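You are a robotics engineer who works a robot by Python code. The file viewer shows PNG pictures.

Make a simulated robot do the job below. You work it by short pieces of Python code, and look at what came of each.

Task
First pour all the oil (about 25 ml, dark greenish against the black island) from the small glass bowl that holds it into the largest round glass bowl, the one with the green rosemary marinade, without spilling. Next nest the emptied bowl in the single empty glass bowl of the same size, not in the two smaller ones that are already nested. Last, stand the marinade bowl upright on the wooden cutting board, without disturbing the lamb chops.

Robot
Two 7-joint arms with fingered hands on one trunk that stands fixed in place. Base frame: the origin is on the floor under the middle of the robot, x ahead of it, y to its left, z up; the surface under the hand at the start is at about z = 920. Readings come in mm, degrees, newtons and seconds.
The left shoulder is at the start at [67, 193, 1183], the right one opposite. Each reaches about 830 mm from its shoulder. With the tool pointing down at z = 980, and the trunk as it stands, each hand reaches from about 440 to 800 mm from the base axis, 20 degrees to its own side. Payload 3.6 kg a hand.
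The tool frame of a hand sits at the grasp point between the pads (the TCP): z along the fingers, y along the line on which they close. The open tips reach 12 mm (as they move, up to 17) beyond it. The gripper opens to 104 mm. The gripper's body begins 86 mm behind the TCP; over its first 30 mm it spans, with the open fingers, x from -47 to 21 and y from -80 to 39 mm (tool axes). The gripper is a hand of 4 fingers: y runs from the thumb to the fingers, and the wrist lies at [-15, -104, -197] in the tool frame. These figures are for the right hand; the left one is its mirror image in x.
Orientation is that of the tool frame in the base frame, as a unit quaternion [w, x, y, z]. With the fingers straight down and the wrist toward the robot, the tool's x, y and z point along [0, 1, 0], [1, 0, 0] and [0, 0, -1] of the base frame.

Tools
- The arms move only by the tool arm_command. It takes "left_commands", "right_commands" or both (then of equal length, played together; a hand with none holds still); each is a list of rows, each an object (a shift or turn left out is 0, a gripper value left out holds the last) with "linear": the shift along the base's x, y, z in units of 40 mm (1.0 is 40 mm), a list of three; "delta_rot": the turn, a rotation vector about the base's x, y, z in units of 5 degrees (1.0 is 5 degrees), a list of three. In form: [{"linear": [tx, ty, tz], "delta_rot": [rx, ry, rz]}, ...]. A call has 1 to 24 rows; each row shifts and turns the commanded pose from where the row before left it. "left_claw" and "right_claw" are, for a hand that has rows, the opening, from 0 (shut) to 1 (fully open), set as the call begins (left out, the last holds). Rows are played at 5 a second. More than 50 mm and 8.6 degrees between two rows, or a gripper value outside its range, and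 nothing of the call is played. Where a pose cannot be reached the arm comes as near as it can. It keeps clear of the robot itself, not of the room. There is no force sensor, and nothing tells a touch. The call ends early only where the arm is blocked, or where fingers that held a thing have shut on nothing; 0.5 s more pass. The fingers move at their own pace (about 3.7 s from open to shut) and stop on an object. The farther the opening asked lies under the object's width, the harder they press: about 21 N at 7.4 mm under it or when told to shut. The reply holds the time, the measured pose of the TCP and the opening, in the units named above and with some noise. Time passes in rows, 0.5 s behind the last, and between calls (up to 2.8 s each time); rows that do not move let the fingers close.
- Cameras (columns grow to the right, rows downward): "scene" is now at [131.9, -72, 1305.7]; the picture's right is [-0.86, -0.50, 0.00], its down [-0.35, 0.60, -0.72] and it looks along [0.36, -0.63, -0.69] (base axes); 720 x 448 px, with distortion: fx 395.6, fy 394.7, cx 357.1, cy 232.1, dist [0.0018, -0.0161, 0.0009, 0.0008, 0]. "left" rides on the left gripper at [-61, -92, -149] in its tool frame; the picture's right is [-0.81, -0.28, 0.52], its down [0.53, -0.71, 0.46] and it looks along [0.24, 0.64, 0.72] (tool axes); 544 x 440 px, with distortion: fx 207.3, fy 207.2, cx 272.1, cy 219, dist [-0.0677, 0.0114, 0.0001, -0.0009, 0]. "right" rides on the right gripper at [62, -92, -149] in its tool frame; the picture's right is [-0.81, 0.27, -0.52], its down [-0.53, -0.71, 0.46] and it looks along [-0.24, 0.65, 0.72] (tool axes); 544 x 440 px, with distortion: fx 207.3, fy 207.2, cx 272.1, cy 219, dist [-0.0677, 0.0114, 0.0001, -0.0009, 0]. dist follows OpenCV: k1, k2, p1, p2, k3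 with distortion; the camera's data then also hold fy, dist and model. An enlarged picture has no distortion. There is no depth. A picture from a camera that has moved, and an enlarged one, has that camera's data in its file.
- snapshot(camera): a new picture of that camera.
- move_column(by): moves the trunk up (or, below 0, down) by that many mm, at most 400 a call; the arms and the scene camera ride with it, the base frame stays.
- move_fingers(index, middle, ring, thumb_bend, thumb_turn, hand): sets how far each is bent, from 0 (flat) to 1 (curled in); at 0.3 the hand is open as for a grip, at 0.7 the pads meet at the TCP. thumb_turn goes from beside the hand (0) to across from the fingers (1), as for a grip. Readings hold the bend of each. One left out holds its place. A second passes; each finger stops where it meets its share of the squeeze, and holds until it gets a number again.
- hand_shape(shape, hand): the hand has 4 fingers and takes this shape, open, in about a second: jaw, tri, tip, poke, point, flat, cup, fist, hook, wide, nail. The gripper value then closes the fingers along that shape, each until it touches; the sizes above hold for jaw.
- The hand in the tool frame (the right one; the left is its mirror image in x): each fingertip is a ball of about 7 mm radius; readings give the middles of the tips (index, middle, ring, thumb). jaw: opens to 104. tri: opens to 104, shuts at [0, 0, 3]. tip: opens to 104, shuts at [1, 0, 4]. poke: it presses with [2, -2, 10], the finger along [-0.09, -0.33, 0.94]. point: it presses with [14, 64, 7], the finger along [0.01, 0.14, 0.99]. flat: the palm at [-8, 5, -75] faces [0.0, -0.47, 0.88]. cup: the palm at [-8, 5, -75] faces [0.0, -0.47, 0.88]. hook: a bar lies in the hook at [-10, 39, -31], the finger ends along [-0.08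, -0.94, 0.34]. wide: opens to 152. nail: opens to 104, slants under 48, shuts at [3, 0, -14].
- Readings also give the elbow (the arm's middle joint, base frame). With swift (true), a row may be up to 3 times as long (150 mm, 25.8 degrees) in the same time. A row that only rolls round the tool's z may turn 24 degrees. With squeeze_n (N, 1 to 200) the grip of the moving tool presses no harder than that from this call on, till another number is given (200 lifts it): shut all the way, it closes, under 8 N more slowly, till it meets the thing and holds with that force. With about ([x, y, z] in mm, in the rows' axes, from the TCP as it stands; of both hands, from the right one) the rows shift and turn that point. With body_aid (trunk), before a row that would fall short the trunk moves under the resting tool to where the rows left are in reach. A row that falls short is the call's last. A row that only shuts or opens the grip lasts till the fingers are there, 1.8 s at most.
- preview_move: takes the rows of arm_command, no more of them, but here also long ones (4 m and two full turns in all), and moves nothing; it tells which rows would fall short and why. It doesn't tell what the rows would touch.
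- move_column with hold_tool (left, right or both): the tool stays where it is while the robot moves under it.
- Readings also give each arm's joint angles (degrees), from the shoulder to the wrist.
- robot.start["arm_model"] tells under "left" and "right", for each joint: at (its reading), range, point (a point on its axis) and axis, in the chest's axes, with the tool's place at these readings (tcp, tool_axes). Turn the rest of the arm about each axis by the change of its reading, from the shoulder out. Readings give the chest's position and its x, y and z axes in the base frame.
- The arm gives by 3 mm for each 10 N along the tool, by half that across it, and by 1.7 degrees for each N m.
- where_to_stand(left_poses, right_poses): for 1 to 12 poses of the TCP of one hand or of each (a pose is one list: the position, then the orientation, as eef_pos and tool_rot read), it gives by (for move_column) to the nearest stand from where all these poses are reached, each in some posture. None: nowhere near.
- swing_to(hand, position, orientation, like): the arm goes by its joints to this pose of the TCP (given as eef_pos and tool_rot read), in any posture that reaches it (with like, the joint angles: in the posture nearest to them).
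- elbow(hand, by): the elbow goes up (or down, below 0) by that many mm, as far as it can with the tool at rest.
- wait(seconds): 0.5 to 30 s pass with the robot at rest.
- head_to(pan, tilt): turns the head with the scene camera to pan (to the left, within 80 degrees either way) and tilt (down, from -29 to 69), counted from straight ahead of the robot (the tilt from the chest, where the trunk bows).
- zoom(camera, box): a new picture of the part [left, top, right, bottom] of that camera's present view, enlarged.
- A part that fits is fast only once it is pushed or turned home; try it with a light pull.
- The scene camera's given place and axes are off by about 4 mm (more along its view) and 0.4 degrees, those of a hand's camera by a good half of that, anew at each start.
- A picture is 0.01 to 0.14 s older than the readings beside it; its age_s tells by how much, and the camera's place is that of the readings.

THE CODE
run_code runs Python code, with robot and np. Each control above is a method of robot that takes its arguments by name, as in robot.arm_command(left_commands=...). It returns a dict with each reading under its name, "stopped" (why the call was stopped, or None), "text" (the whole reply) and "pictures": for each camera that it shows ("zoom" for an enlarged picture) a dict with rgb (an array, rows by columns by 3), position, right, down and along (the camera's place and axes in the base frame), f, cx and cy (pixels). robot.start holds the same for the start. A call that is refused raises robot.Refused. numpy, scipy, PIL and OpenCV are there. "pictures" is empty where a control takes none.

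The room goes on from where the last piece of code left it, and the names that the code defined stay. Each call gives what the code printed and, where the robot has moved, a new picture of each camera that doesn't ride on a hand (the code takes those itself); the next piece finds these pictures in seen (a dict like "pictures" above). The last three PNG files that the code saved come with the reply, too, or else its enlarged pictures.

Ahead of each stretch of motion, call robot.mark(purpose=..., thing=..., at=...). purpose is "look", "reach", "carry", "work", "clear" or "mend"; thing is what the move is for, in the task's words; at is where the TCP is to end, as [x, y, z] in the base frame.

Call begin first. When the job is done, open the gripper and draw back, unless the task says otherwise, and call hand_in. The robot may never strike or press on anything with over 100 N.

Request:
begin()

```text
The code runs in /workdir/runs/start0.
time: 0.0
left_eef_pos: [350.9, -56.9, 1204.5]
left_tool_rot: [0.0, 0.707, 0.707, 0.0]
left_finger_gap: 103.6
left_shape: jaw
left_bend: [0.3, 0.3, 0.3, 0.3, 0.97]
left_fingertips: [[-6.1, 57.6, 2.7], [10.4, 59.5, 3.6], [27.8, 59.9, 0.3], [-0.2, -59.2, 2.0]]
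left_joint angles: [143.1, 10.3, -67.2, 116.2, 89.3, -113.3, 103.7]
left_elbow: [341.4, 223.9, 1332.9]
right_eef_pos: [407.1, -431.3, 1224.8]
right_tool_rot: [0.0, 0.707, 0.707, -0.001]
right_finger_gap: 103.7
right_shape: jaw
right_bend: [0.3, 0.3, 0.3, 0.3, 0.97]
right_fingertips: [[6.4, 57.7, 3.0], [-10.2, 58.5, 3.4], [-27.9, 59.4, -0.6], [0.4, -58.1, 1.9]]
right_joint angles: [52.9, 111.7, 2.0, 102.6, 109.1, -76.4, 12.8]
right_elbow: [41.6, -480.5, 1299.8]
trunk travel left (down, up): [-416.0, 120.0]
chest position: [48.1, -0.7, 1192.4]
chest axes: [[0.8919, 0.0, -0.4521], [0.0, 1.0, 0.0], [0.4521, 0.0, 0.8919]]
head pan, tilt: [-59.8, 43.7]
at 0 s; pictures: scene
```

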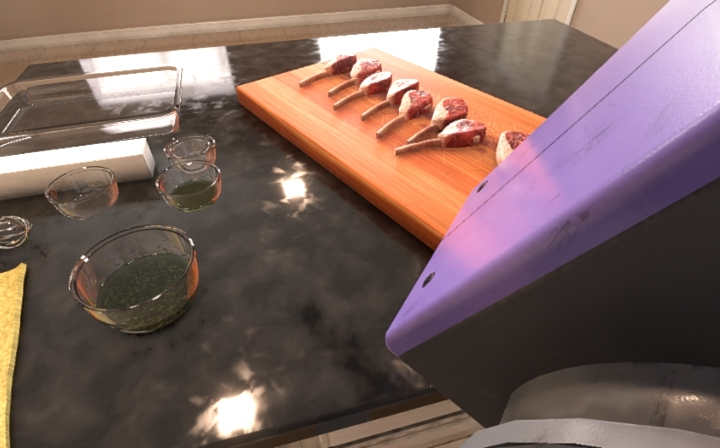

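```python
import json
print({k:(v if k not in('pictures',) else list(v)) for k,v in robot.start.items()})
from PIL import Image
def save(p,n,s=1):
    im=Image.fromarray(p['rgb'])
    if s!=1: im=im.resize((int(im.width*s),int(im.height*s)),Image.LANCZOS)
    im.save(n)
P={}
for c in ['scene','left','right']:
    r=robot.snapshot(camera=c); p=r['pictures'][c]; P[c]=p
    print(c,{k:v for k,v in p.items() if k!='rgb'})
    save(p,c+'0.png',2)
```

```text
{'stopped': None, 'text': 'time: 0.0\nleft_eef_pos: [350.9, -56.9, 1204.5]\nleft_tool_rot: [0.0, 0.707, 0.707, 0.0]\nleft_finger_gap: 103.6\nleft_shape: jaw\nleft_bend: [0.3, 0.3, 0.3, 0.3, 0.97]\nleft_fingertips: [[-6.1, 57.6, 2.7], [10.4, 59.5, 3.6], [27.8, 59.9, 0.3], [-0.2, -59.2, 2.0]]\nleft_joint angles: [143.1, 10.3, -67.2, 116.2, 89.3, -113.3, 103.7]\nleft_elbow: [341.4, 223.9, 1332.9]\nright_eef_pos: [407.1, -431.3, 1224.8]\nright_tool_rot: [0.0, 0.707, 0.707, -0.001]\nright_finger_gap: 103.7\nright_shape: jaw\nright_bend: [0.3, 0.3, 0.3, 0.3, 0.97]\nright_fingertips: [[6.4, 57.7, 3.0], [-10.2, 58.5, 3.4], [-27.9, 59.4, -0.6], [0.4, -58.1, 1.9]]\nright_joint angles: [52.9, 111.7, 2.0, 102.6, 109.1, -76.4, 12.8]\nright_elbow: [41.6, -480.5, 1299.8]\ntrunk travel left (down, up): [-416.0, 120.0]\nchest position: [48.1, -0.7, 1192.4]\nchest axes: [[0.8919, 0.0, -0.4521], [0.0, 1.0, 0.0], [0.4521, 0.0, 0.8919]]\nhead pan, tilt: [-59.8, 43.7]', 'time': 0.0, 'left_eef_pos': [350.9, -56.9, 1204.5], 'left_tool_rot': [0.0, 0.707, 0.707, 0.0], 'left_finger_gap': 103.6, 'left_shape': 'jaw', 'left_bend': [0.3, 0.3, 0.3, 0.3, 0.97], 'left_fingertips': [[-6.1, 57.6, 2.7], [10.4, 59.5, 3.6], [27.8, 59.9, 0.3], [-0.2, -59.2, 2.0]], 'left_joint angles': [143.1, 10.3, -67.2, 116.2, 89.3, -113.3, 103.7], 'left_elbow': [341.4, 223.9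, 1332.9], 'right_eef_pos': [407.1, -431.3, 1224.8], 'right_tool_rot': [0.0, 0.707, 0.707, -0.001], 'right_finger_gap': 103.7, 'right_shape': 'jaw', 'right_bend': [0.3, 0.3, 0.3, 0.3, 0.97], 'right_fingertips': [[6.4, 57.7, 3.0], [-10.2, 58.5, 3.4], [-27.9, 59.4, -0.6], [0.4, -58.1, 1.9]], 'right_joint angles': [52.9, 111.7, 2.0, 102.6, 109.1, -76.4, 12.8], 'right_elbow': [41.6, -480.5, 1299.8], 'trunk travel left (down, up)': [-416.0, 120.0], 'chest position': [48.1, -0.7, 1192.4], 'chest axes': [[0.8919, 0.0, -0.4521], [0.0, 1.0, 0.0], [0.4521, 0.0, 0.8919]], 'head pan, tilt': [-59.8, 43.7], 'pictures': ['scene', 'right', 'left'], 'arm_model': {'left': {'at': [143.08, 10.32, -67.19, 116.16, 89.32, -113.3, 103.66], 'range': [[-66.0, 170.0], [-23.0, 147.0], [-147.0, 147.0], [2.0, 144.0], [-164.0, 164.0], [-115.0, 115.0], [-172.0, 172.0]], 'point': [[20.0, 124.6, 0.0], [20.0, 192.6, 0.0], [75.3, 209.4, 73.6], [198.2, 222.0, 256.0], [169.6, 132.8, 279.5], [81.5, -42.1, 275.8], [130.9, -42.1, 251.5]], 'axis': [[0.0, -1.0, 0.0], [-0.7995, 0.0, 0.6007], [-0.591, -0.1791, -0.7865], [0.7787, -0.3814, -0.4982], [0.4497, 0.893, 0.0192], [-0.4283, 0.2345, -0.8727], [-0.8977, -0.0004, 0.4405]], 'slides': [False, False, False, False, False, False, False], 'tcp': [263.8, -57.1, 147.0], 'tool_axes': [[-0.0011, 1.0, -0.0014], [0.8921, 0.0016, 0.4519], [0.4519, -0.0007, -0.8921]]}, 'right': {'at': [52.87, 111.65, 1.96, 102.63, 109.12, -76.36, 12.84], 'range': [[-66.0, 170.0], [-23.0, 147.0], [-147.0, 147.0], [2.0, 144.0], [-164.0, 164.0], [-115.0, 115.0], [-172.0, 172.0]], 'point': [[20.0, -124.6, 0.0], [20.0, -192.6, 0.0], [-7.5, -279.6, 20.8], [-54.9, -482.2, 93.3], [-1.7, -488.7, 173.7], [121.3, -446.5, 320.1], [170.7, -446.5, 295.9]], 'axis': [[0.0, -1.0, 0.0], [-0.6036, 0.0, -0.7973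], [-0.2942, -0.9294, 0.2227], [-0.7612, 0.3688, 0.5334], [0.6283, 0.2155, 0.7476], [0.0975, -0.9751, 0.1992], [0.8983, 0.0, -0.4395]], 'slides': [False, False, False, False, False, False, False], 'tcp': [303.8, -431.5, 191.6], 'tool_axes': [[0.0001, 1.0, 0.0004], [0.8916, -0.0003, 0.4529], [0.4529, 0.0003, -0.8916]]}}}
scene {'position': array([ 131.9,  -72. , 1305.7]), 'right': array([-0.8647, -0.5023,  0.    ]), 'down': array([-0.3468,  0.597 , -0.7234]), 'along': array([ 0.3634, -0.6255, -0.6904]), 'f': 395.6, 'cx': 357.1, 'cy': 232.1, 'fy': 394.7, 'dist': array([ 0.0018, -0.0161,  0.0009,  0.0008,  0.    ]), 'model': 'radial', 'age_s': 0.049}
left {'position': array([ 258.2, -118.9, 1353.1]), 'right': array([-0.2745, -0.8105, -0.5173]), 'down': array([-0.7142,  0.5321, -0.4547]), 'along': array([ 0.6439,  0.2446, -0.725 ]), 'f': 207.3, 'cx': 272.1, 'cy': 219.0, 'fy': 207.2, 'dist': array([-0.0677,  0.0114,  0.0001, -0.0009,  0.    ]), 'model': 'radial', 'age_s': 0.029}
right {'position': array([ 316.1, -371.2, 1373.9]), 'right': array([ 0.2742, -0.8107,  0.5173]), 'down': array([-0.7121, -0.5327, -0.4572]), 'along': array([ 0.6463, -0.2431, -0.7234]), 'f': 207.3, 'cx': 272.1, 'cy': 219.0, 'fy': 207.2, 'dist': array([-0.0677,  0.0114,  0.0001, -0.0009,  0.    ]), 'model': 'radial', 'age_s': 0.031}
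at 0 s; pictures: scene0.png, left0.png, right0.png
```

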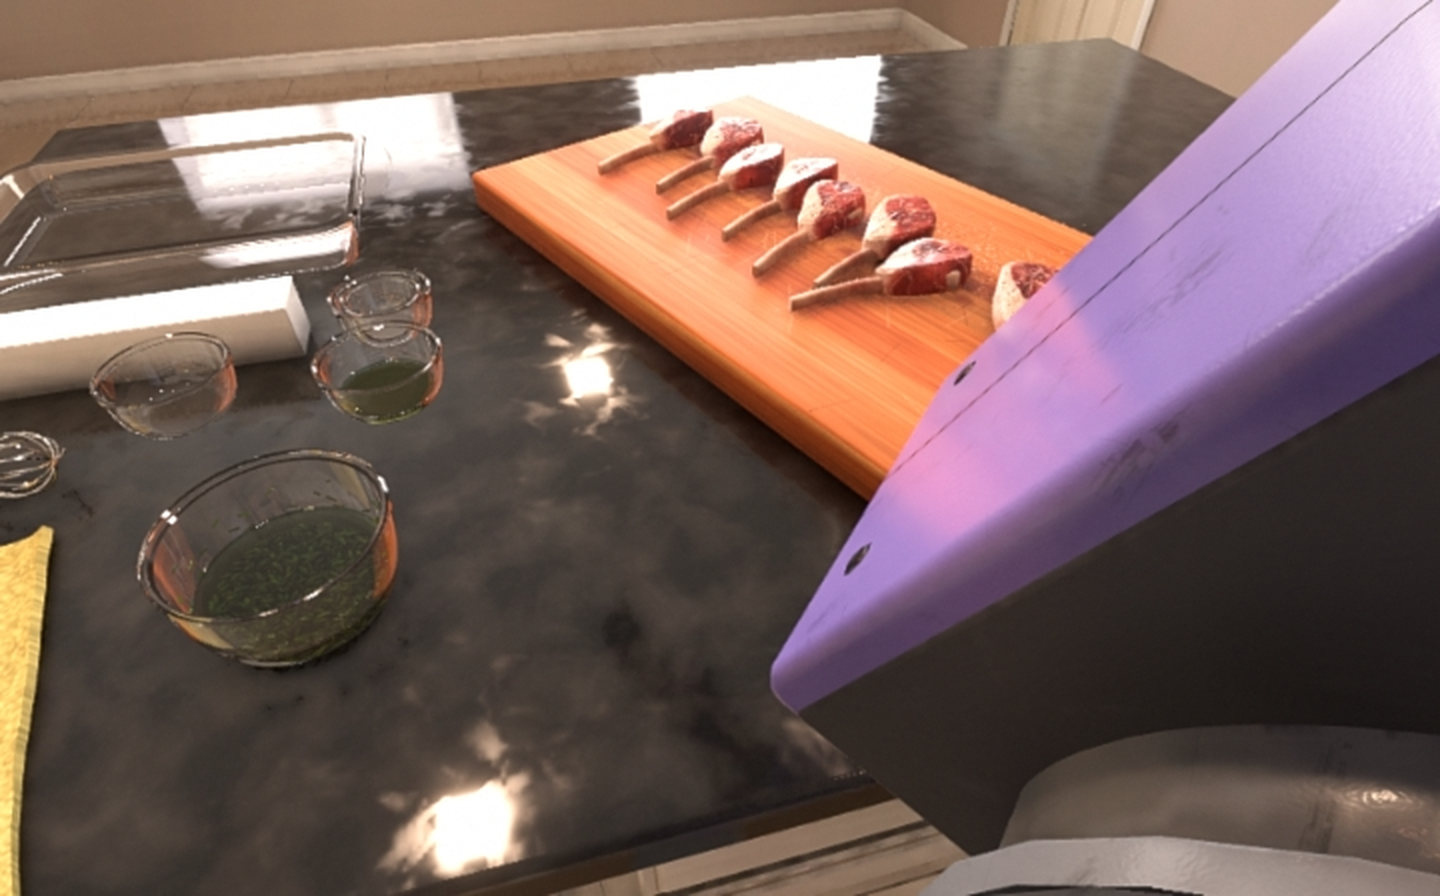

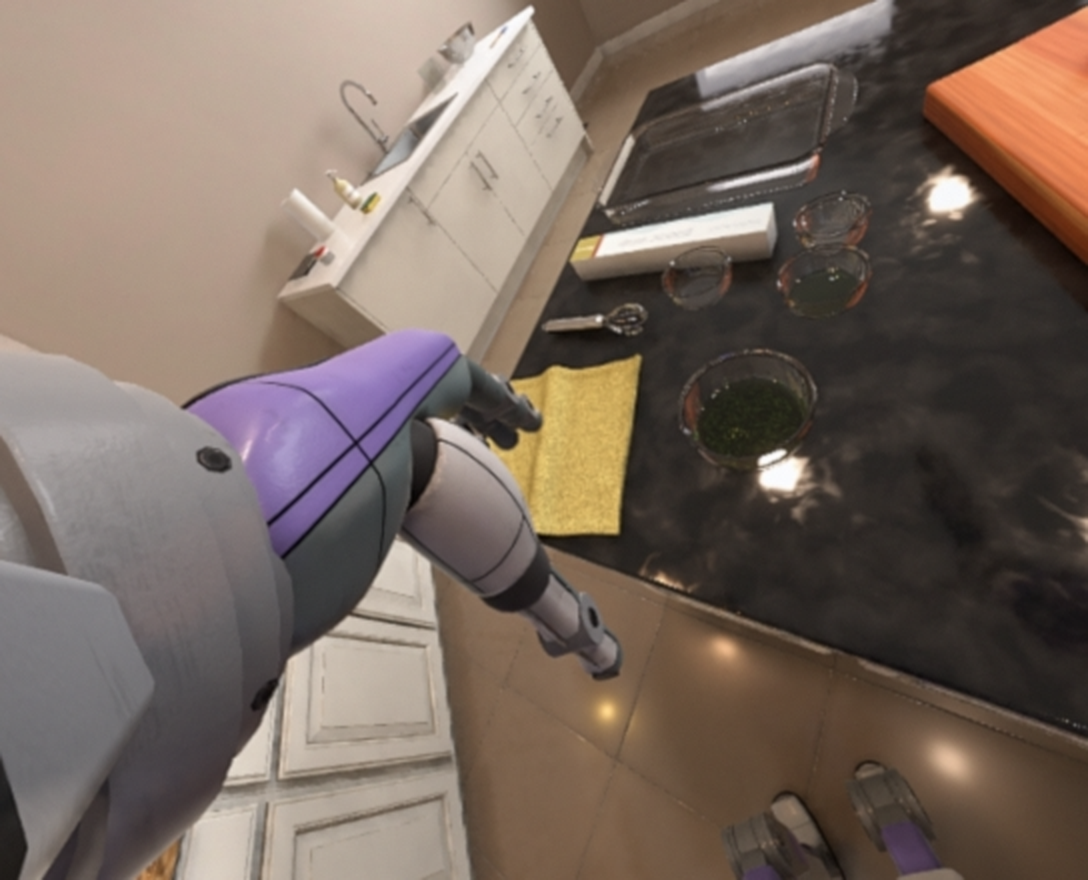

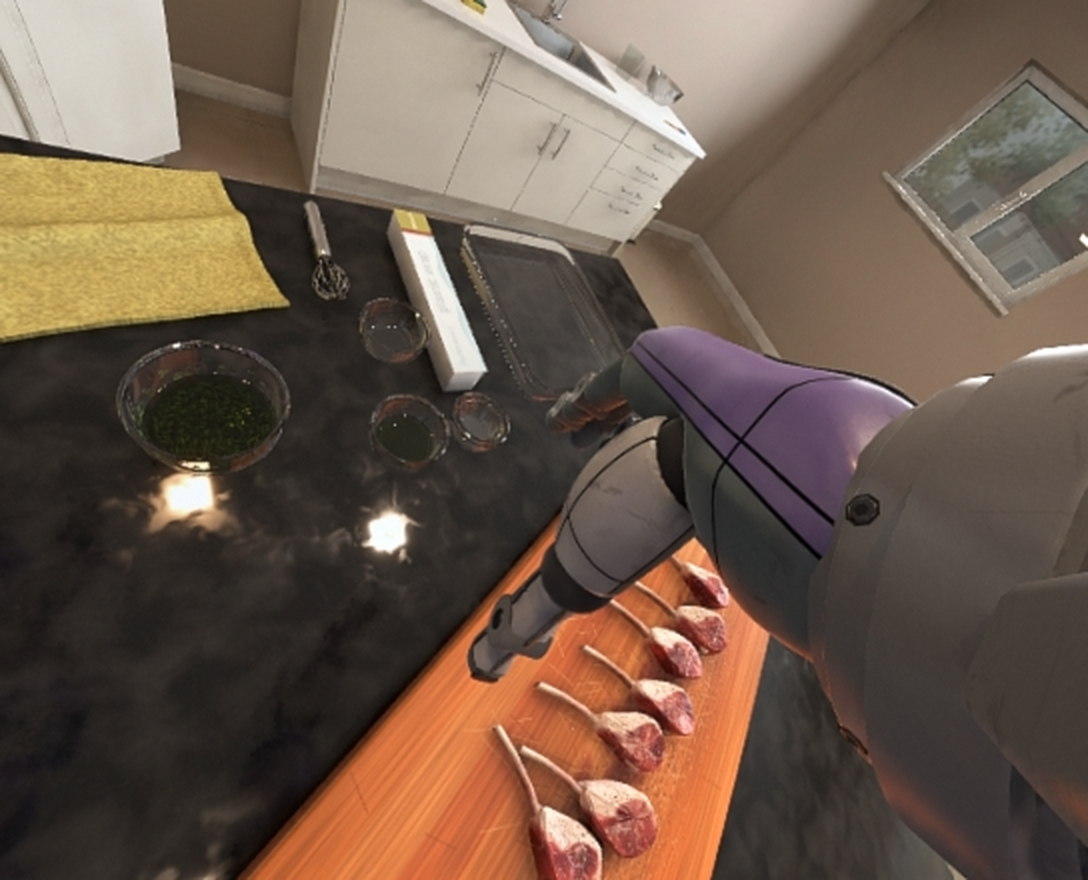

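```python
import cv2
def ray(p,u,v):
    K=np.array([[p['f'],0,p['cx']],[0,p.get('fy',p['f']),p['cy']],[0,0,1.]])
    d=p.get('dist')
    if d is None: d=np.zeros(5)
    x,y=cv2.undistortPointsIter(np.array([[[u,v]]],float),K,np.array(d,float),None,None,(3,100,1e-10))[0,0]
    r=x*np.array(p['right'])+y*np.array(p['down'])+np.array(p['along'])
    return np.array(p['position'],float),r/np.linalg.norm(r)
def onz(p,u,v,z):
    o,r=ray(p,u,v); return o+r*(z-o[2])/r[2]
def proj(p,X):
    X=np.atleast_2d(np.array(X,float))-p['position']
    R=np.array([p['right'],p['down'],p['along']])
    c=X@R.T
    x=c[:,0]/c[:,2];y=c[:,1]/c[:,2]
    d=p.get('dist')
    if d is not None:
        k1,k2,p1,p2,k3=d; r2=x*x+y*y; f=1+k1*r2+k2*r2**2+k3*r2**3
        x,y=x*f+2*p1*x*y+p2*(r2+2*x*x), y*f+p1*(r2+2*y*y)+2*p2*x*y
    return np.c_[p['f']*x+p['cx'],p.get('fy',p['f'])*y+p['cy']]
def tri(obs):
    A=np.zeros((3,3));b=np.zeros(3);L=[]
    for p,u,v in obs:
        o,r=ray(p,u,v);M=np.eye(3)-np.outer(r,r);A+=M;b+=M@o;L.append((o,M))
    X=np.linalg.solve(A,b)
    return X,[round(float(np.linalg.norm(M@(X-o))),1) for o,M in L]
def zoom(c,box,n=None):
    p=robot.zoom(camera=c,box=box)['pictures']['zoom']
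    if n: save(p,n)
    return p
Z={}
Z['s_small']=zoom('scene',[30,110,240,240],'a.png')
Z['s_big']=zoom('scene',[50,210,220,345],'b.png')
Z['r_small']=zoom('right',[165,135,275,245],'c.png')
for k,p in Z.items(): print(k,p['rgb'].shape,{k:v for k,v in p.items() if k!='rgb'})
```

```text
s_small (450, 720, 3) {'position': array([ 131.9,  -72. , 1305.7]), 'right': array([-0.8647, -0.5023,  0.    ]), 'down': array([-0.3468,  0.597 , -0.7234]), 'along': array([ 0.3634, -0.6255, -0.6904]), 'f': 1332.6, 'cx': 1114.7, 'cy': 420.4, 'age_s': 0.049}
s_big (450, 720, 3) {'position': array([ 131.9,  -72. , 1305.7]), 'right': array([-0.8647, -0.5023,  0.    ]), 'down': array([-0.3468,  0.597 , -0.7234]), 'along': array([ 0.3634, -0.6255, -0.6904]), 'f': 1306.5, 'cx': 1097.7, 'cy': 74.4, 'age_s': 0.049}
r_small (442, 544, 3) {'position': array([ 316.1, -371.2, 1373.9]), 'right': array([ 0.2742, -0.8107,  0.5173]), 'down': array([-0.7121, -0.5327, -0.4572]), 'along': array([ 0.6463, -0.2431, -0.7234]), 'f': 811.0, 'cx': 481.4, 'cy': 338.0, 'age_s': 0.031}
at 0 s; pictures: a.png, b.png, c.png
```

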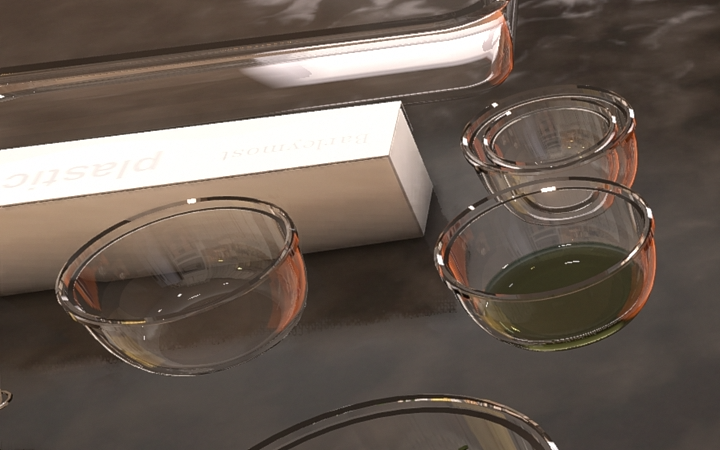

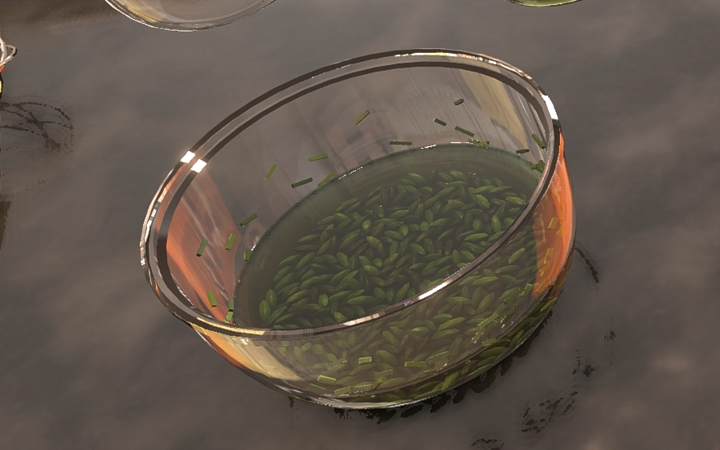

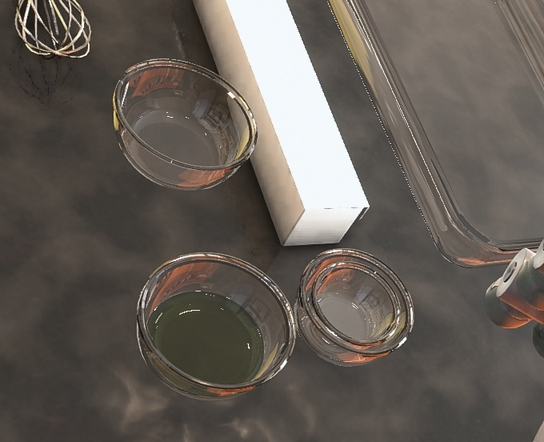

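```python
Z['r_big']=zoom('right',[50,160,155,245],'a.png')
Z['l_small']=zoom('left',[325,85,445,170],'b.png')
Z['l_big']=zoom('left',[330,165,420,245],'c.png')
for n in 'abc':
    im=Image.open(n+'.png'); im.resize((im.width*2,im.height*2),Image.LANCZOS).save(n+'.png')
```

```text
at 0 s; pictures: a.png, b.png, c.png
```

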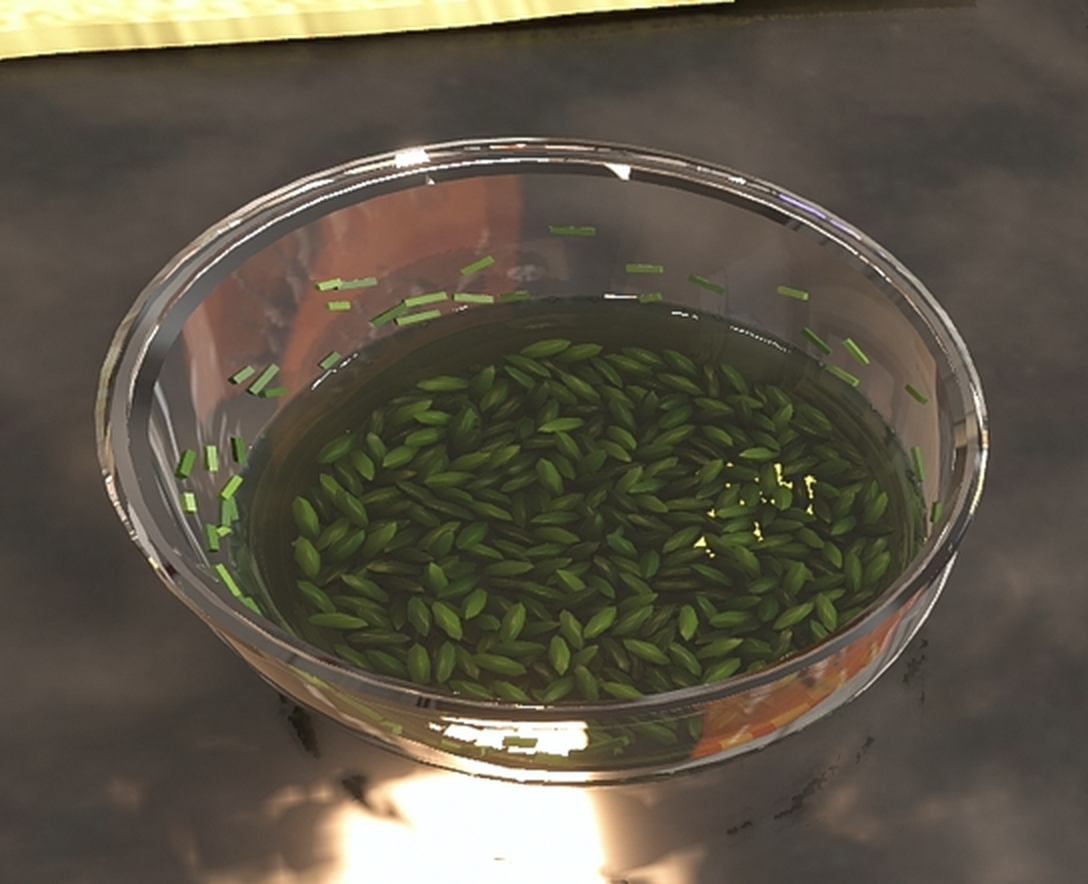

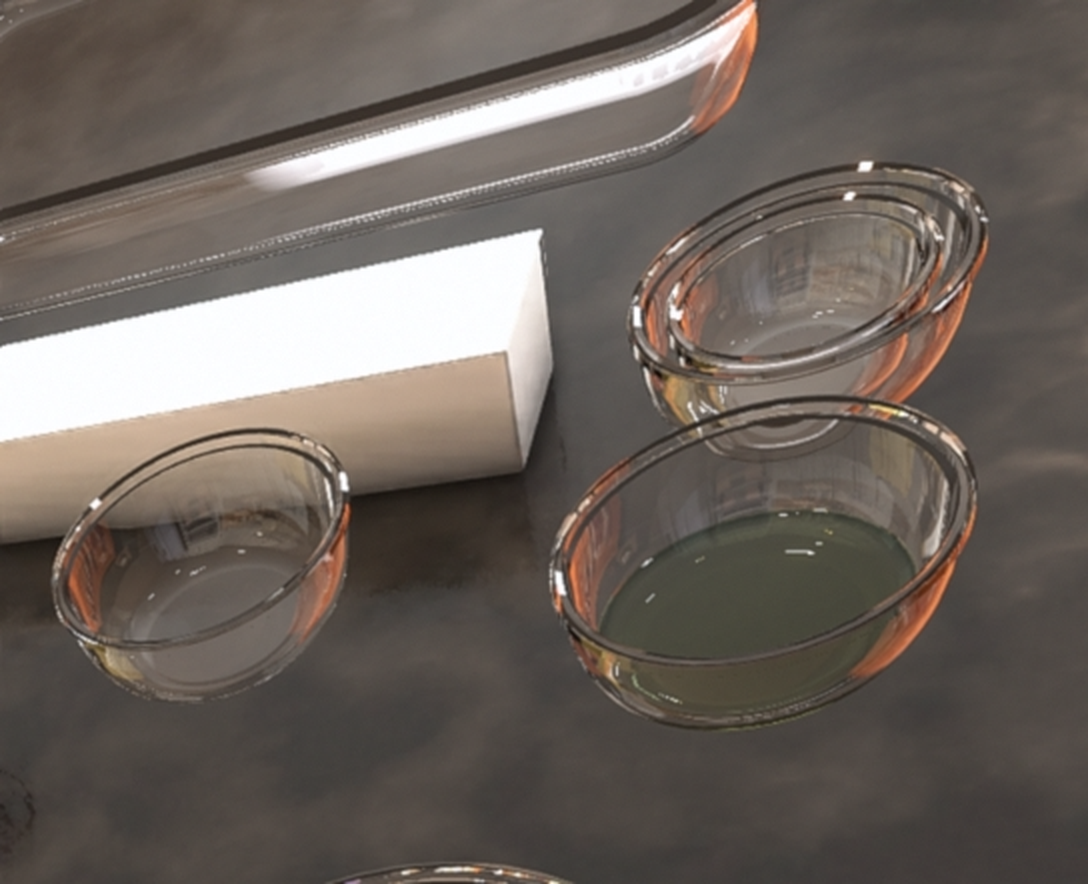

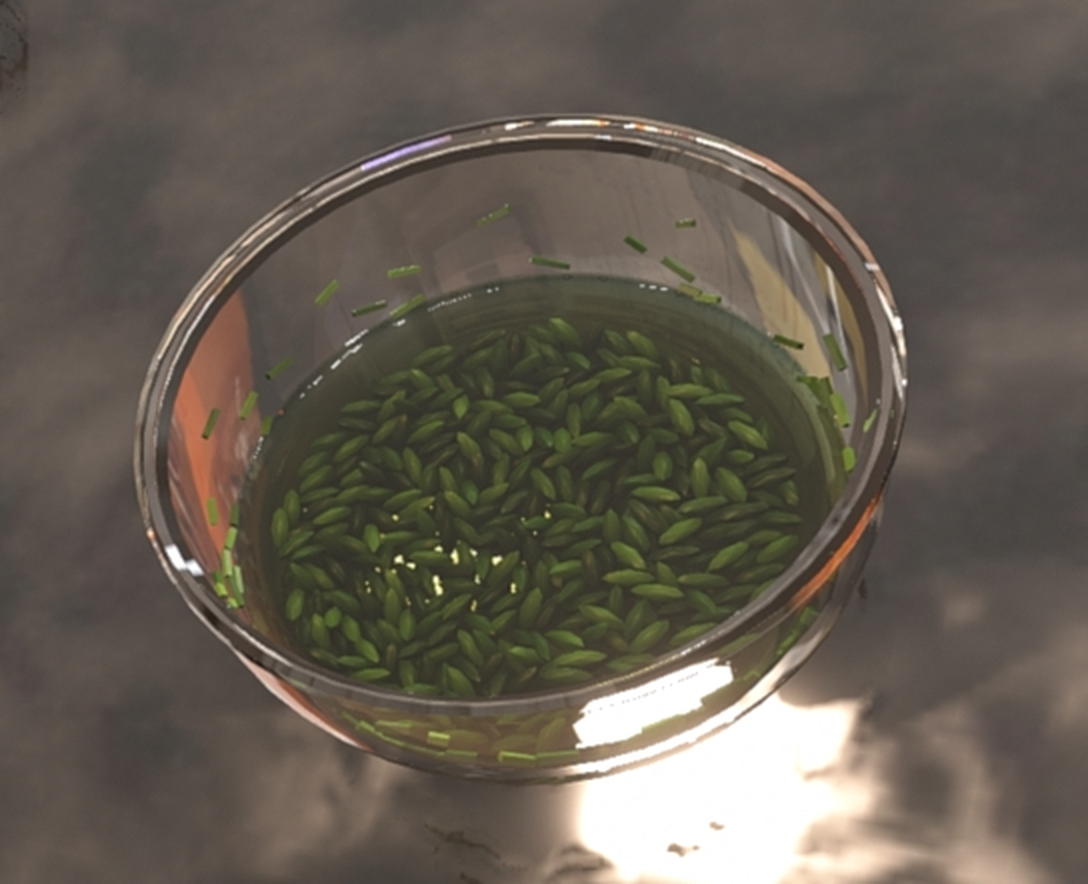

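```python
from scipy.optimize import least_squares
def fitcirc(obs,x0):
    def res(x):
        out=[]
        for p,pts in obs:
            for u,v in pts:
                X=onz(p,u,v,x[2]); out.append(np.hypot(*(X[:2]-x[:2]))-x[3])
        return out
    s=least_squares(res,x0); return s.x.round(1),np.round(s.fun,1)
h=lambda L:[((u-.5)/2,(v-.5)/2) for u,v in L]
big=[(Z['s_big'],[(140,255),(185,155),(300,80),(420,48),(500,62),(553,105),(562,150),(190,322),(270,339),(360,326),(460,280),(530,215)]),
(Z['r_big'],h([(96,430),(150,290),(300,182),(530,138),(750,172),(900,262),(989,430),(950,555),(800,668),(560,718),(330,680),(160,577)])),
(Z['l_big'],h([(135,460),(180,312),(350,167),(580,114),(760,156),(870,255),(908,380),(880,510),(700,660),(480,714),(300,688),(180,595)]))]
print('big',*fitcirc(big,[430,-170,980,60]))
oil=[(Z['s_small'],[(434,256),(470,207),(550,179),(620,183),(655,220),(630,264),(560,293),(490,301),(450,287)]),
(Z['r_small'],[(136,310),(160,266),(205,252),(260,269),(297,330),(280,372),(230,392),(170,368)]),
(Z['l_small'],h([(549,578),(600,480),(700,420),(830,395),(930,415),(978,490),(940,568),(820,640),(680,668),(580,640)]))]
print('oil',*fitcirc(oil,[480,-370,960,40]))
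emp=[(Z['s_small'],[(55,290),(100,235),(190,199),(260,201),(298,235),(270,278),(200,312),(120,325),(70,313)]),
(Z['r_small'],[(113,100),(130,67),(165,58),(220,77),(257,130),(245,160),(205,171),(150,152)]),
(Z['l_small'],h([(52,585),(95,500),(180,442),(260,428),(325,448),(350,495),(310,570),(220,630),(130,650),(70,630)]))]
print('emp',*fitcirc(emp,[580,-300,960,40]))
nest=[(Z['s_small'],[(461,145),(495,103),(570,84),(620,95),(636,120),(600,156),(520,176),(475,167)]),
(Z['r_small'],[(299,290),(315,257),(345,248),(390,270),(413,318),(400,345),(370,355),(320,331)]),
(Z['l_small'],h([(627,325),(680,235),(780,178),(880,161),(960,178),(989,222),(940,300),(840,362),(730,385),(650,367)]))]
print('nest',*fitcirc(nest,[520,-430,960,30]))
# box corners
print('box bottom front',tri([(Z['s_small'],424,236),(Z['r_small'],282,245),(Z['l_small'],261,235)]))
print('box top front',tri([(Z['s_small'],389,156),(Z['r_small'],304,209),(Z['l_small'],253,176)]))
print('box top back',tri([(Z['s_small'],401,101),(Z['r_small'],369,206),(Z['l_small'],271,115)]))
print('board corner',tri([(P['scene'],236.5,87),(P['left'],463,44)]))
Z['s_board']=zoom('scene',[220,30,560,260],'a.png')
Z['r_board']=zoom('right',[110,240,400,440],'b.png')
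Z['l_board']=zoom('left',[440,0,544,140],'c.png')
for n in 'abc':
    im=Image.open(n+'.png'); im.resize((im.width*2,im.height*2),Image.LANCZOS).save(n+'.png')
```

```text
big [ 486.9 -197.9  983.1   62.9] [ 0.5  1.  -0.3  2.   0.8  1.3  1.6 -0.6 -0.8 -0.5 -0.2 -0.  -0.9 -1.2
 -0.4  0.4  1.6  0.8  0.7  0.3 -0.9 -1.3 -1.3 -0.7 -0.2 -1.3 -2.3 -2.
 -1.6 -1.3 -0.2  1.7  0.8  0.9  2.   1.1]
oil [ 584.  -356.7  963.7   45.2] [-0.6  1.   1.6  2.3  1.8  1.3 -2.2 -0.5 -0.6 -0.2 -0.7 -0.1  0.9  1.
  0.5  0.7 -1.6  0.7 -0.9 -1.9 -2.7 -2.1 -1.4 -0.5 -0.3  2.   2.5]
emp [ 704.2 -267.1  964.8   45.1] [ 0.6  1.5  3.2  0.5  1.   1.2 -1.  -1.5 -0.8 -1.4 -1.6 -0.3  0.1  0.9
  1.2  0.5 -0.8  0.4 -1.3 -1.1 -3.  -2.9 -0.6  0.1  0.9  2.3  2. ]
nest [ 651.7 -420.3  963.    40.1] [-1.4  1.4  3.5  2.2  1.9 -0.3 -0.1 -0.3 -1.  -1.7 -0.7 -1.2  0.7  0.5
 -0.  -1.7  1.1 -0.6 -0.7 -2.2 -2.3 -1.6 -1.5  1.1  2.5  2.6]
box bottom front (array([ 689.37072642, -361.16488456,  922.14067957]), [1.4, 0.5, 1.8])
box top front (array([ 687.97003201, -360.63666711,  967.77827424]), [1.6, 0.5, 1.9])
box top back (array([ 723.03868843, -395.54467376,  968.53054583]), [1.6, 0.5, 2.1])
board corner (array([ 745.97617002, -630.57810607,  960.69033145]), [3.2, 3.2])
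at 0 s; pictures: a.png, b.png, c.png
```

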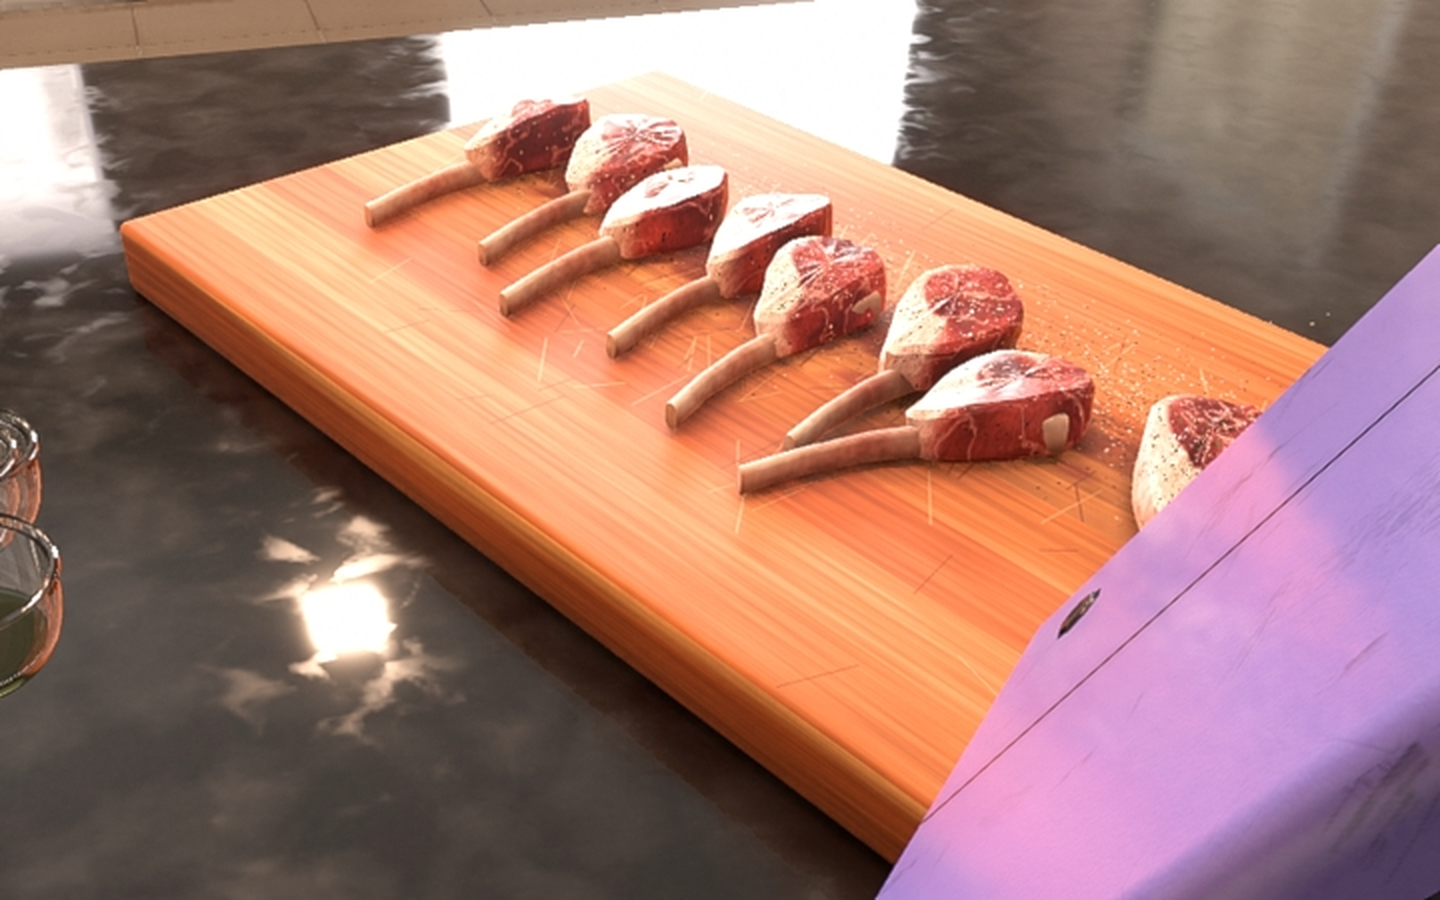

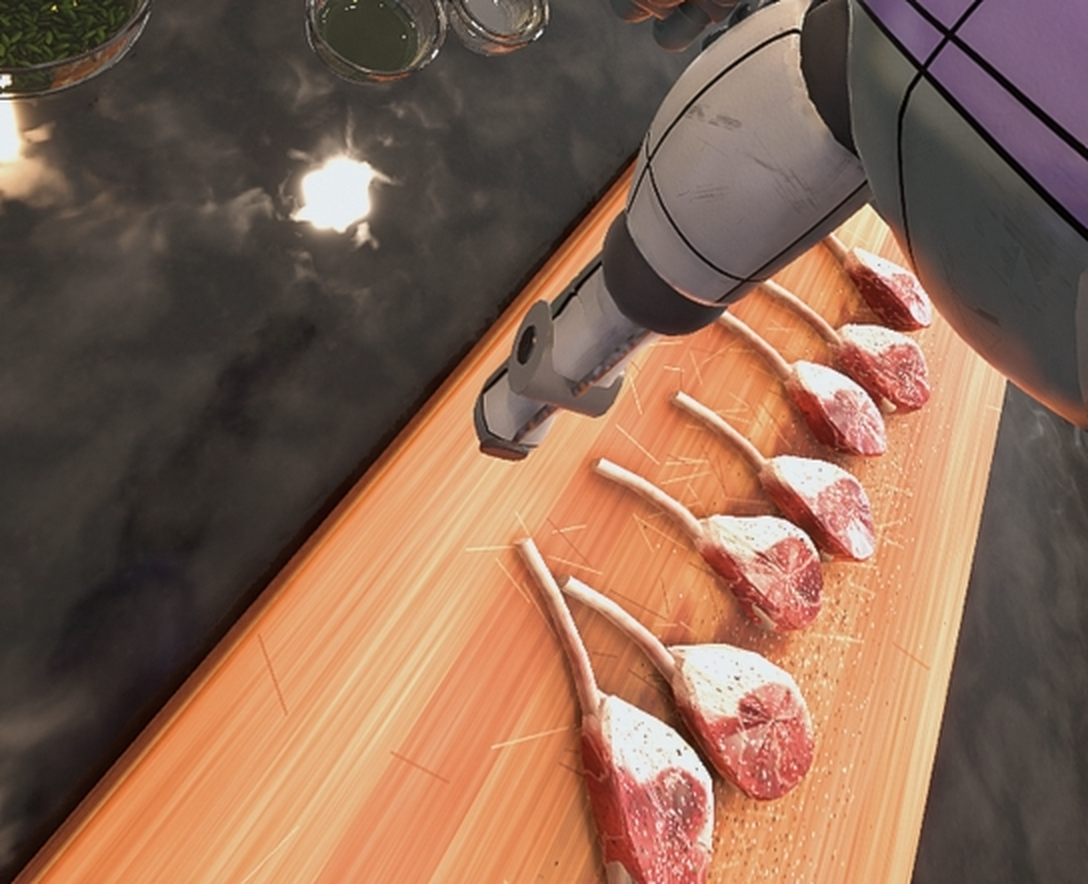

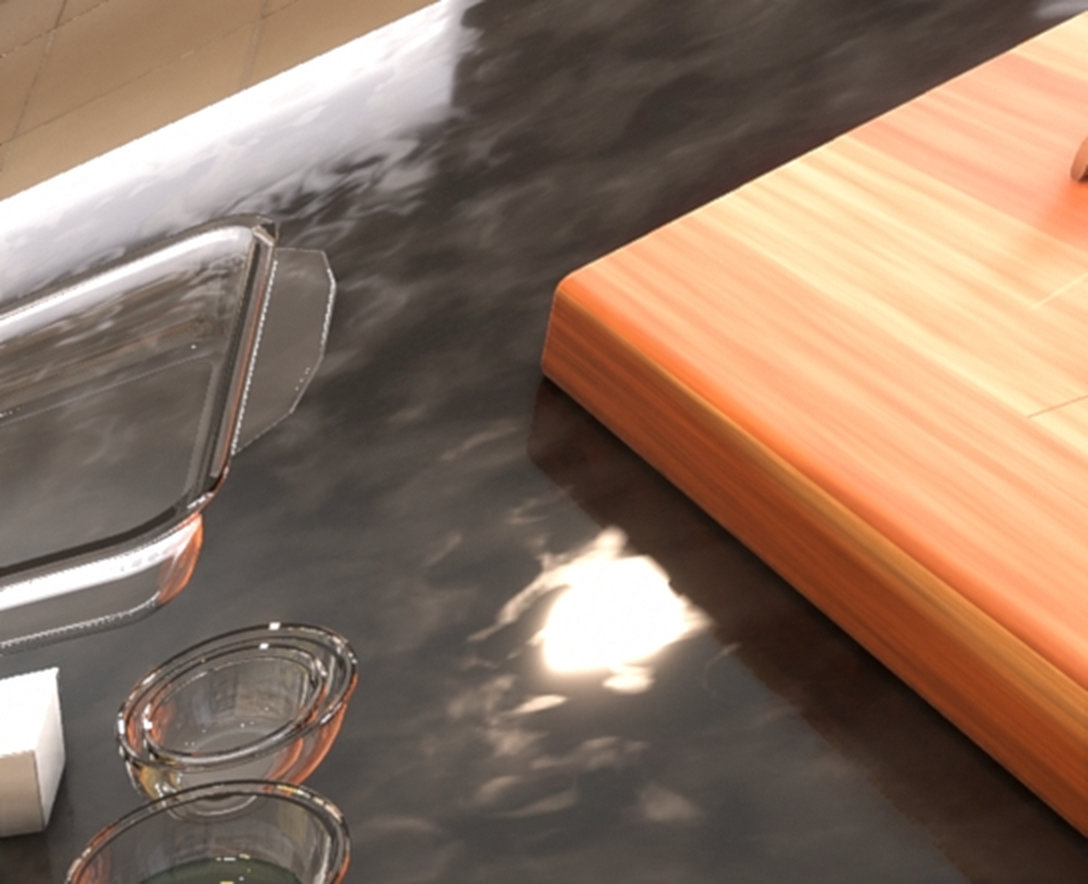

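```python
sb,rb=Z['s_board'],Z['r_board']
for a,b in [((741,464),(524,540)),((669,404),(598,462)),((609,335),(675,396)),((779,686),(260,635)),((859,666),(286,713)),((914,594),(392,752)),((951,555),(451,782)),((931,524),(492,747))]:
    print(tri([(sb,a[0]/2,a[1]/2),(rb,b[0]/2,b[1]/2)]))
def topview(p,z,xr=(0,900),yr=(-1000,100),s=1.0):
    xs=np.arange(xr[1],xr[0],-1/s);ys=np.arange(yr[1],yr[0],-1/s)
    X,Y=np.meshgrid(xs,ys,indexing='ij')
    pts=np.c_[X.ravel(),Y.ravel(),np.full(X.size,z)]
    uv=proj(p,pts); d=(pts-p['position']); ok=(d@p['along'])/np.linalg.norm(d,axis=1)>0.4
    uv[~ok]=-1
    im=cv2.remap(p['rgb'],uv[:,0].reshape(X.shape).astype('f4'),uv[:,1].reshape(X.shape).astype('f4'),cv2.INTER_LINEAR).copy()
    for x in range(int(np.ceil(xr[0]/100))*100,xr[1],100):
        r=int((xr[1]-x)*s);cv2.line(im,(0,r),(im.shape[1],r),(0,255,255),1);cv2.putText(im,str(x),(0,r-2),0,.45,(0,255,255))
    for y in range(int(np.ceil(yr[0]/100))*100,yr[1],100):
        c=int((yr[1]-y)*s);cv2.line(im,(c,0),(c,im.shape[0]),(0,255,255),1);cv2.putText(im,str(y),(c+2,12),0,.45,(0,255,255))
    return im
Image.fromarray(topview(P['scene'],960)).save('a.png')
Image.fromarray(topview(P['right'],960)).save('b.png')
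```

```text
(array([ 350.58180656, -561.90861719,  976.43747945]), [2.5, 2.5])
(array([ 397.73111682, -591.80442685,  975.22696617]), [1.3, 1.3])
(array([ 449.13864566, -631.91272555,  975.68903325]), [0.8, 0.8])
(array([ 285.52036431, -462.95889525,  960.04408997]), [2.0, 2.0])
(array([ 265.77065971, -487.21267422,  959.9365114 ]), [2.2, 2.2])
(array([ 264.6639937 , -538.06944933,  959.45841396]), [1.9, 1.9])
(array([ 261.5717917 , -569.29567721,  959.33864055]), [1.8, 1.8])
(array([ 275.88193714, -583.87531   ,  960.28147379]), [2.1, 2.1])
at 0 s; pictures: a.png, b.png
```

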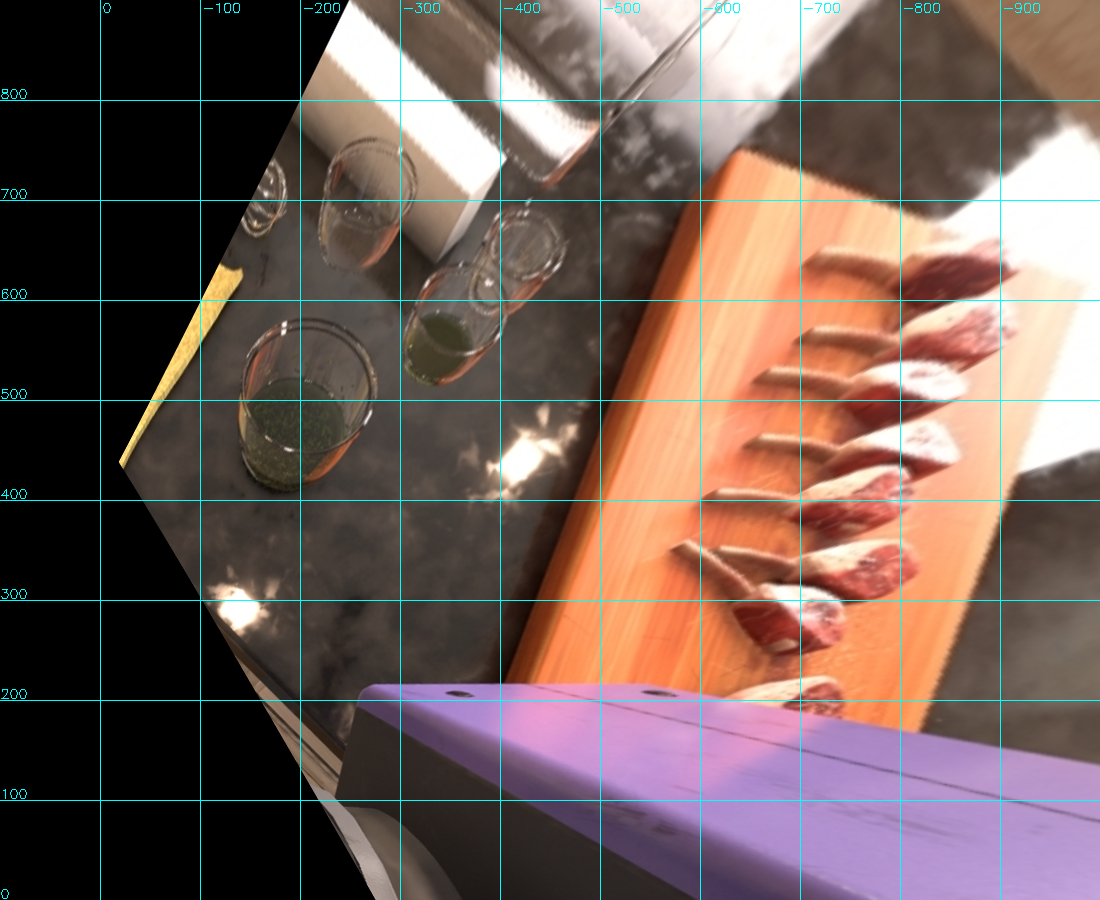

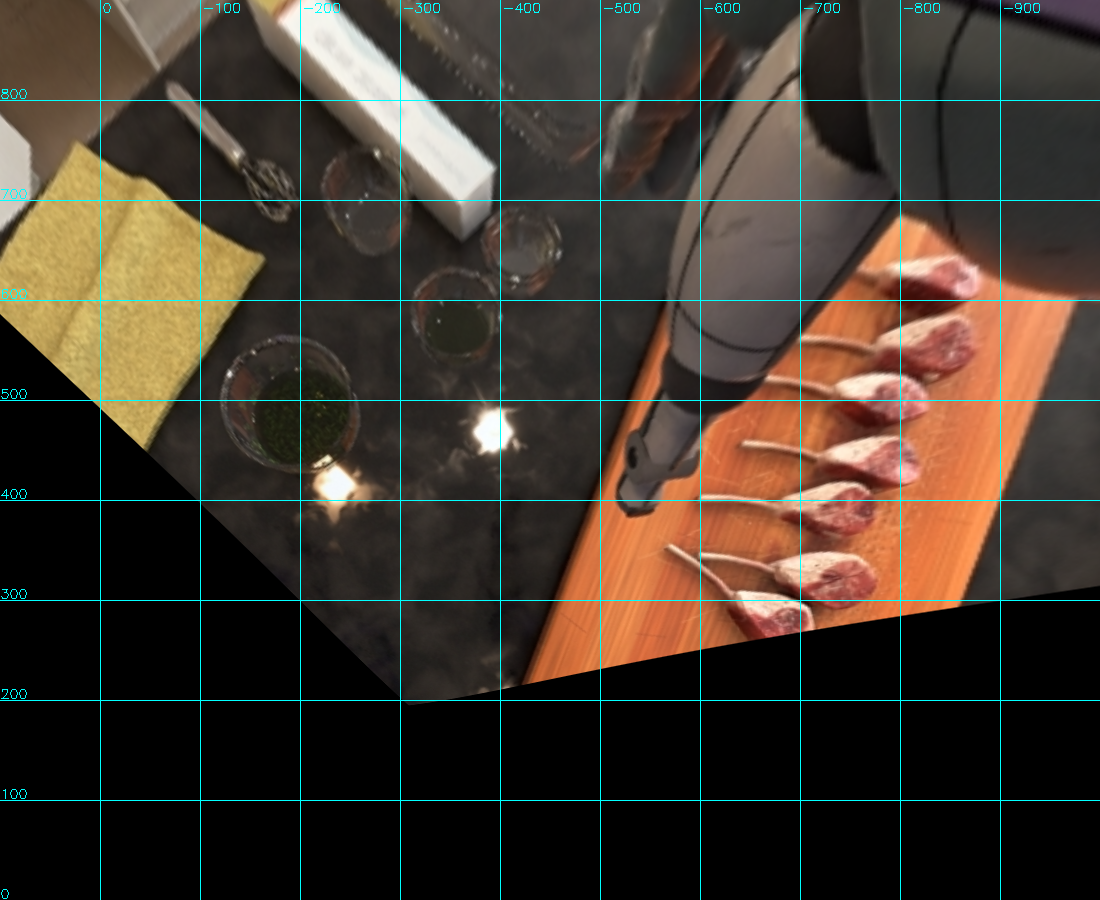

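```python
from scipy.spatial.transform import Rotation as Rot, Slerp
def q2R(q): return Rot.from_quat([q[1],q[2],q[3],q[0]])
def R2q(R): q=R.as_quat(); return [float(q[3]),float(q[0]),float(q[1]),float(q[2])]
R0=q2R([0,.70711,.70711,0])
def Rz(a): return Rot.from_euler('z',a,degrees=True)
def down(a): return Rz(a)*R0
cur={'p':np.array(robot.start['right_eef_pos']),'R':R0}
def rows_of(poses,p=None,R=None):
    p=cur['p'] if p is None else p; R=cur['R'] if R is None else R
    out=[]
    for q,S in poses:
        out.append({'linear':[float(v) for v in (np.array(q)-p)/40],'delta_rot':[float(v) for v in (S*R.inv()).as_rotvec(degrees=True)/5]})
        p,R=np.array(q,float),S
    return out
OIL=np.array([584,-356.7,963.5]);EMP=np.array([704.2,-267.1,964]);BIG=np.array([486.9,-197.9,983])
cT=np.array([-5.5,0,-4.])  # rim centre in tool frame
def pourpose(yaw,tilt,lip,phi=0,sgn=-1):
    d=np.array([sgn*np.cos(np.radians(phi)),np.sin(np.radians(phi)),0])
    Rb=down(yaw); dw=Rb.apply(d); ax=np.cross([0,0,1],dw)
    R=Rot.from_rotvec(ax*np.radians(tilt))*Rb
    return np.array(lip)-R.apply(cT+45*d),R
g=down(35); pg=OIL-g.apply(cT)
for yaw in (20,0,-20):
  for phi in (0,15):
    poses=[(pg+[0,0,60],g),(pg,g),(pg+[0,0,90],g)]
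    for t,z in ((0,1050),(45,1015),(80,1005),(110,1005),(60,1020)):
        poses.append(pourpose(yaw,t,[BIG[0],BIG[1],z],phi))
    pe=EMP-g.apply(cT)
    poses+=[(pe+[0,0,70],g),(pe+[0,0,12],g)]
    r=robot.preview_move(right_commands=rows_of(poses))
    p,R=poses[6]
    print(yaw,phi,'wrist',(p+R.apply([-15,-104,-197])).round(),r['text'])
print(r.keys())
```

```text
20 0 wrist [ 455. -415.  972.] right hand would fall short: row 6, 7, 8 (row 6: joint 1, 5 at its end (1 is at the shoulder); short by 8.0 mm and 11.0 degrees; another posture of the arm reaches the last pose; with body_aid the robot looks for a place from which the rows are in reach)
right fingertips at the last pose, as now bent (base frame): [[745.0, -225.0, 970.0], [755.0, -238.0, 969.0], [765.0, -252.0, 973.0], [653.0, -297.0, 971.0]]
20 15 wrist [ 519. -423.  998.] right hand would fall short: row 7, 8 (row 7: joint 1, 5 at its end (1 is at the shoulder); short by 28.0 mm and 32.0 degrees; another posture of the arm reaches the last pose; with body_aid the robot looks for a place from which the rows are in reach)
right fingertips at the last pose, as now bent (base frame): [[745.0, -225.0, 970.0], [755.0, -238.0, 969.0], [765.0, -252.0, 973.0], [652.0, -297.0, 971.0]]
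0 0 wrist [ 383. -391.  972.] right hand would fall short: row 6, 7, 8 (row 6: joint 1, 5 at its end (1 is at the shoulder); short by 7.0 mm and 9.0 degrees; another posture of the arm reaches the last pose; with body_aid the robot looks for a place from which the rows are in reach)
right fingertips at the last pose, as now bent (base frame): [[745.0, -225.0, 970.0], [755.0, -238.0, 969.0], [765.0, -252.0, 973.0], [652.0, -297.0, 971.0]]
0 15 wrist [ 440. -420.  998.] right hand would fall short: row 7, 8 (row 7: joint 1, 5 at its end (1 is at the shoulder); short by 26.0 mm and 31.0 degrees; another posture of the arm reaches the last pose; with body_aid the robot looks for a place from which the rows are in reach)
right fingertips at the last pose, as now bent (base frame): [[745.0, -225.0, 970.0], [755.0, -238.0, 969.0], [765.0, -252.0, 973.0], [653.0, -297.0, 971.0]]
-20 0 wrist [ 323. -344.  972.] right hand would fall short: row 6, 7, 8 (row 6: joint 1, 7 at its end (1 is at the shoulder); short by 5.0 mm and 7.0 degrees; another posture of the arm reaches the last pose; with body_aid the robot looks for a place from which the rows are in reach)
right fingertips at the last pose, as now bent (base frame): [[745.0, -225.0, 970.0], [755.0, -238.0, 969.0], [765.0, -252.0, 973.0], [652.0, -297.0, 971.0]]
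-20 15 wrist [ 367. -391.  998.] right hand would fall short: row 7, 8 (row 7: joint 1, 5 at its end (1 is at the shoulder); short by 25.0 mm and 29.0 degrees; another posture of the arm reaches the last pose; with body_aid the robot looks for a place from which the rows are in reach)
right fingertips at the last pose, as now bent (base frame): [[745.0, -225.0, 970.0], [755.0, -238.0, 969.0], [765.0, -252.0, 973.0], [653.0, -297.0, 971.0]]
dict_keys(['stopped', 'text', 'right hand would fall short', 'right fingertips at the last pose, as now bent (base frame)', 'pictures'])
at 0 s; pictures: scene
```

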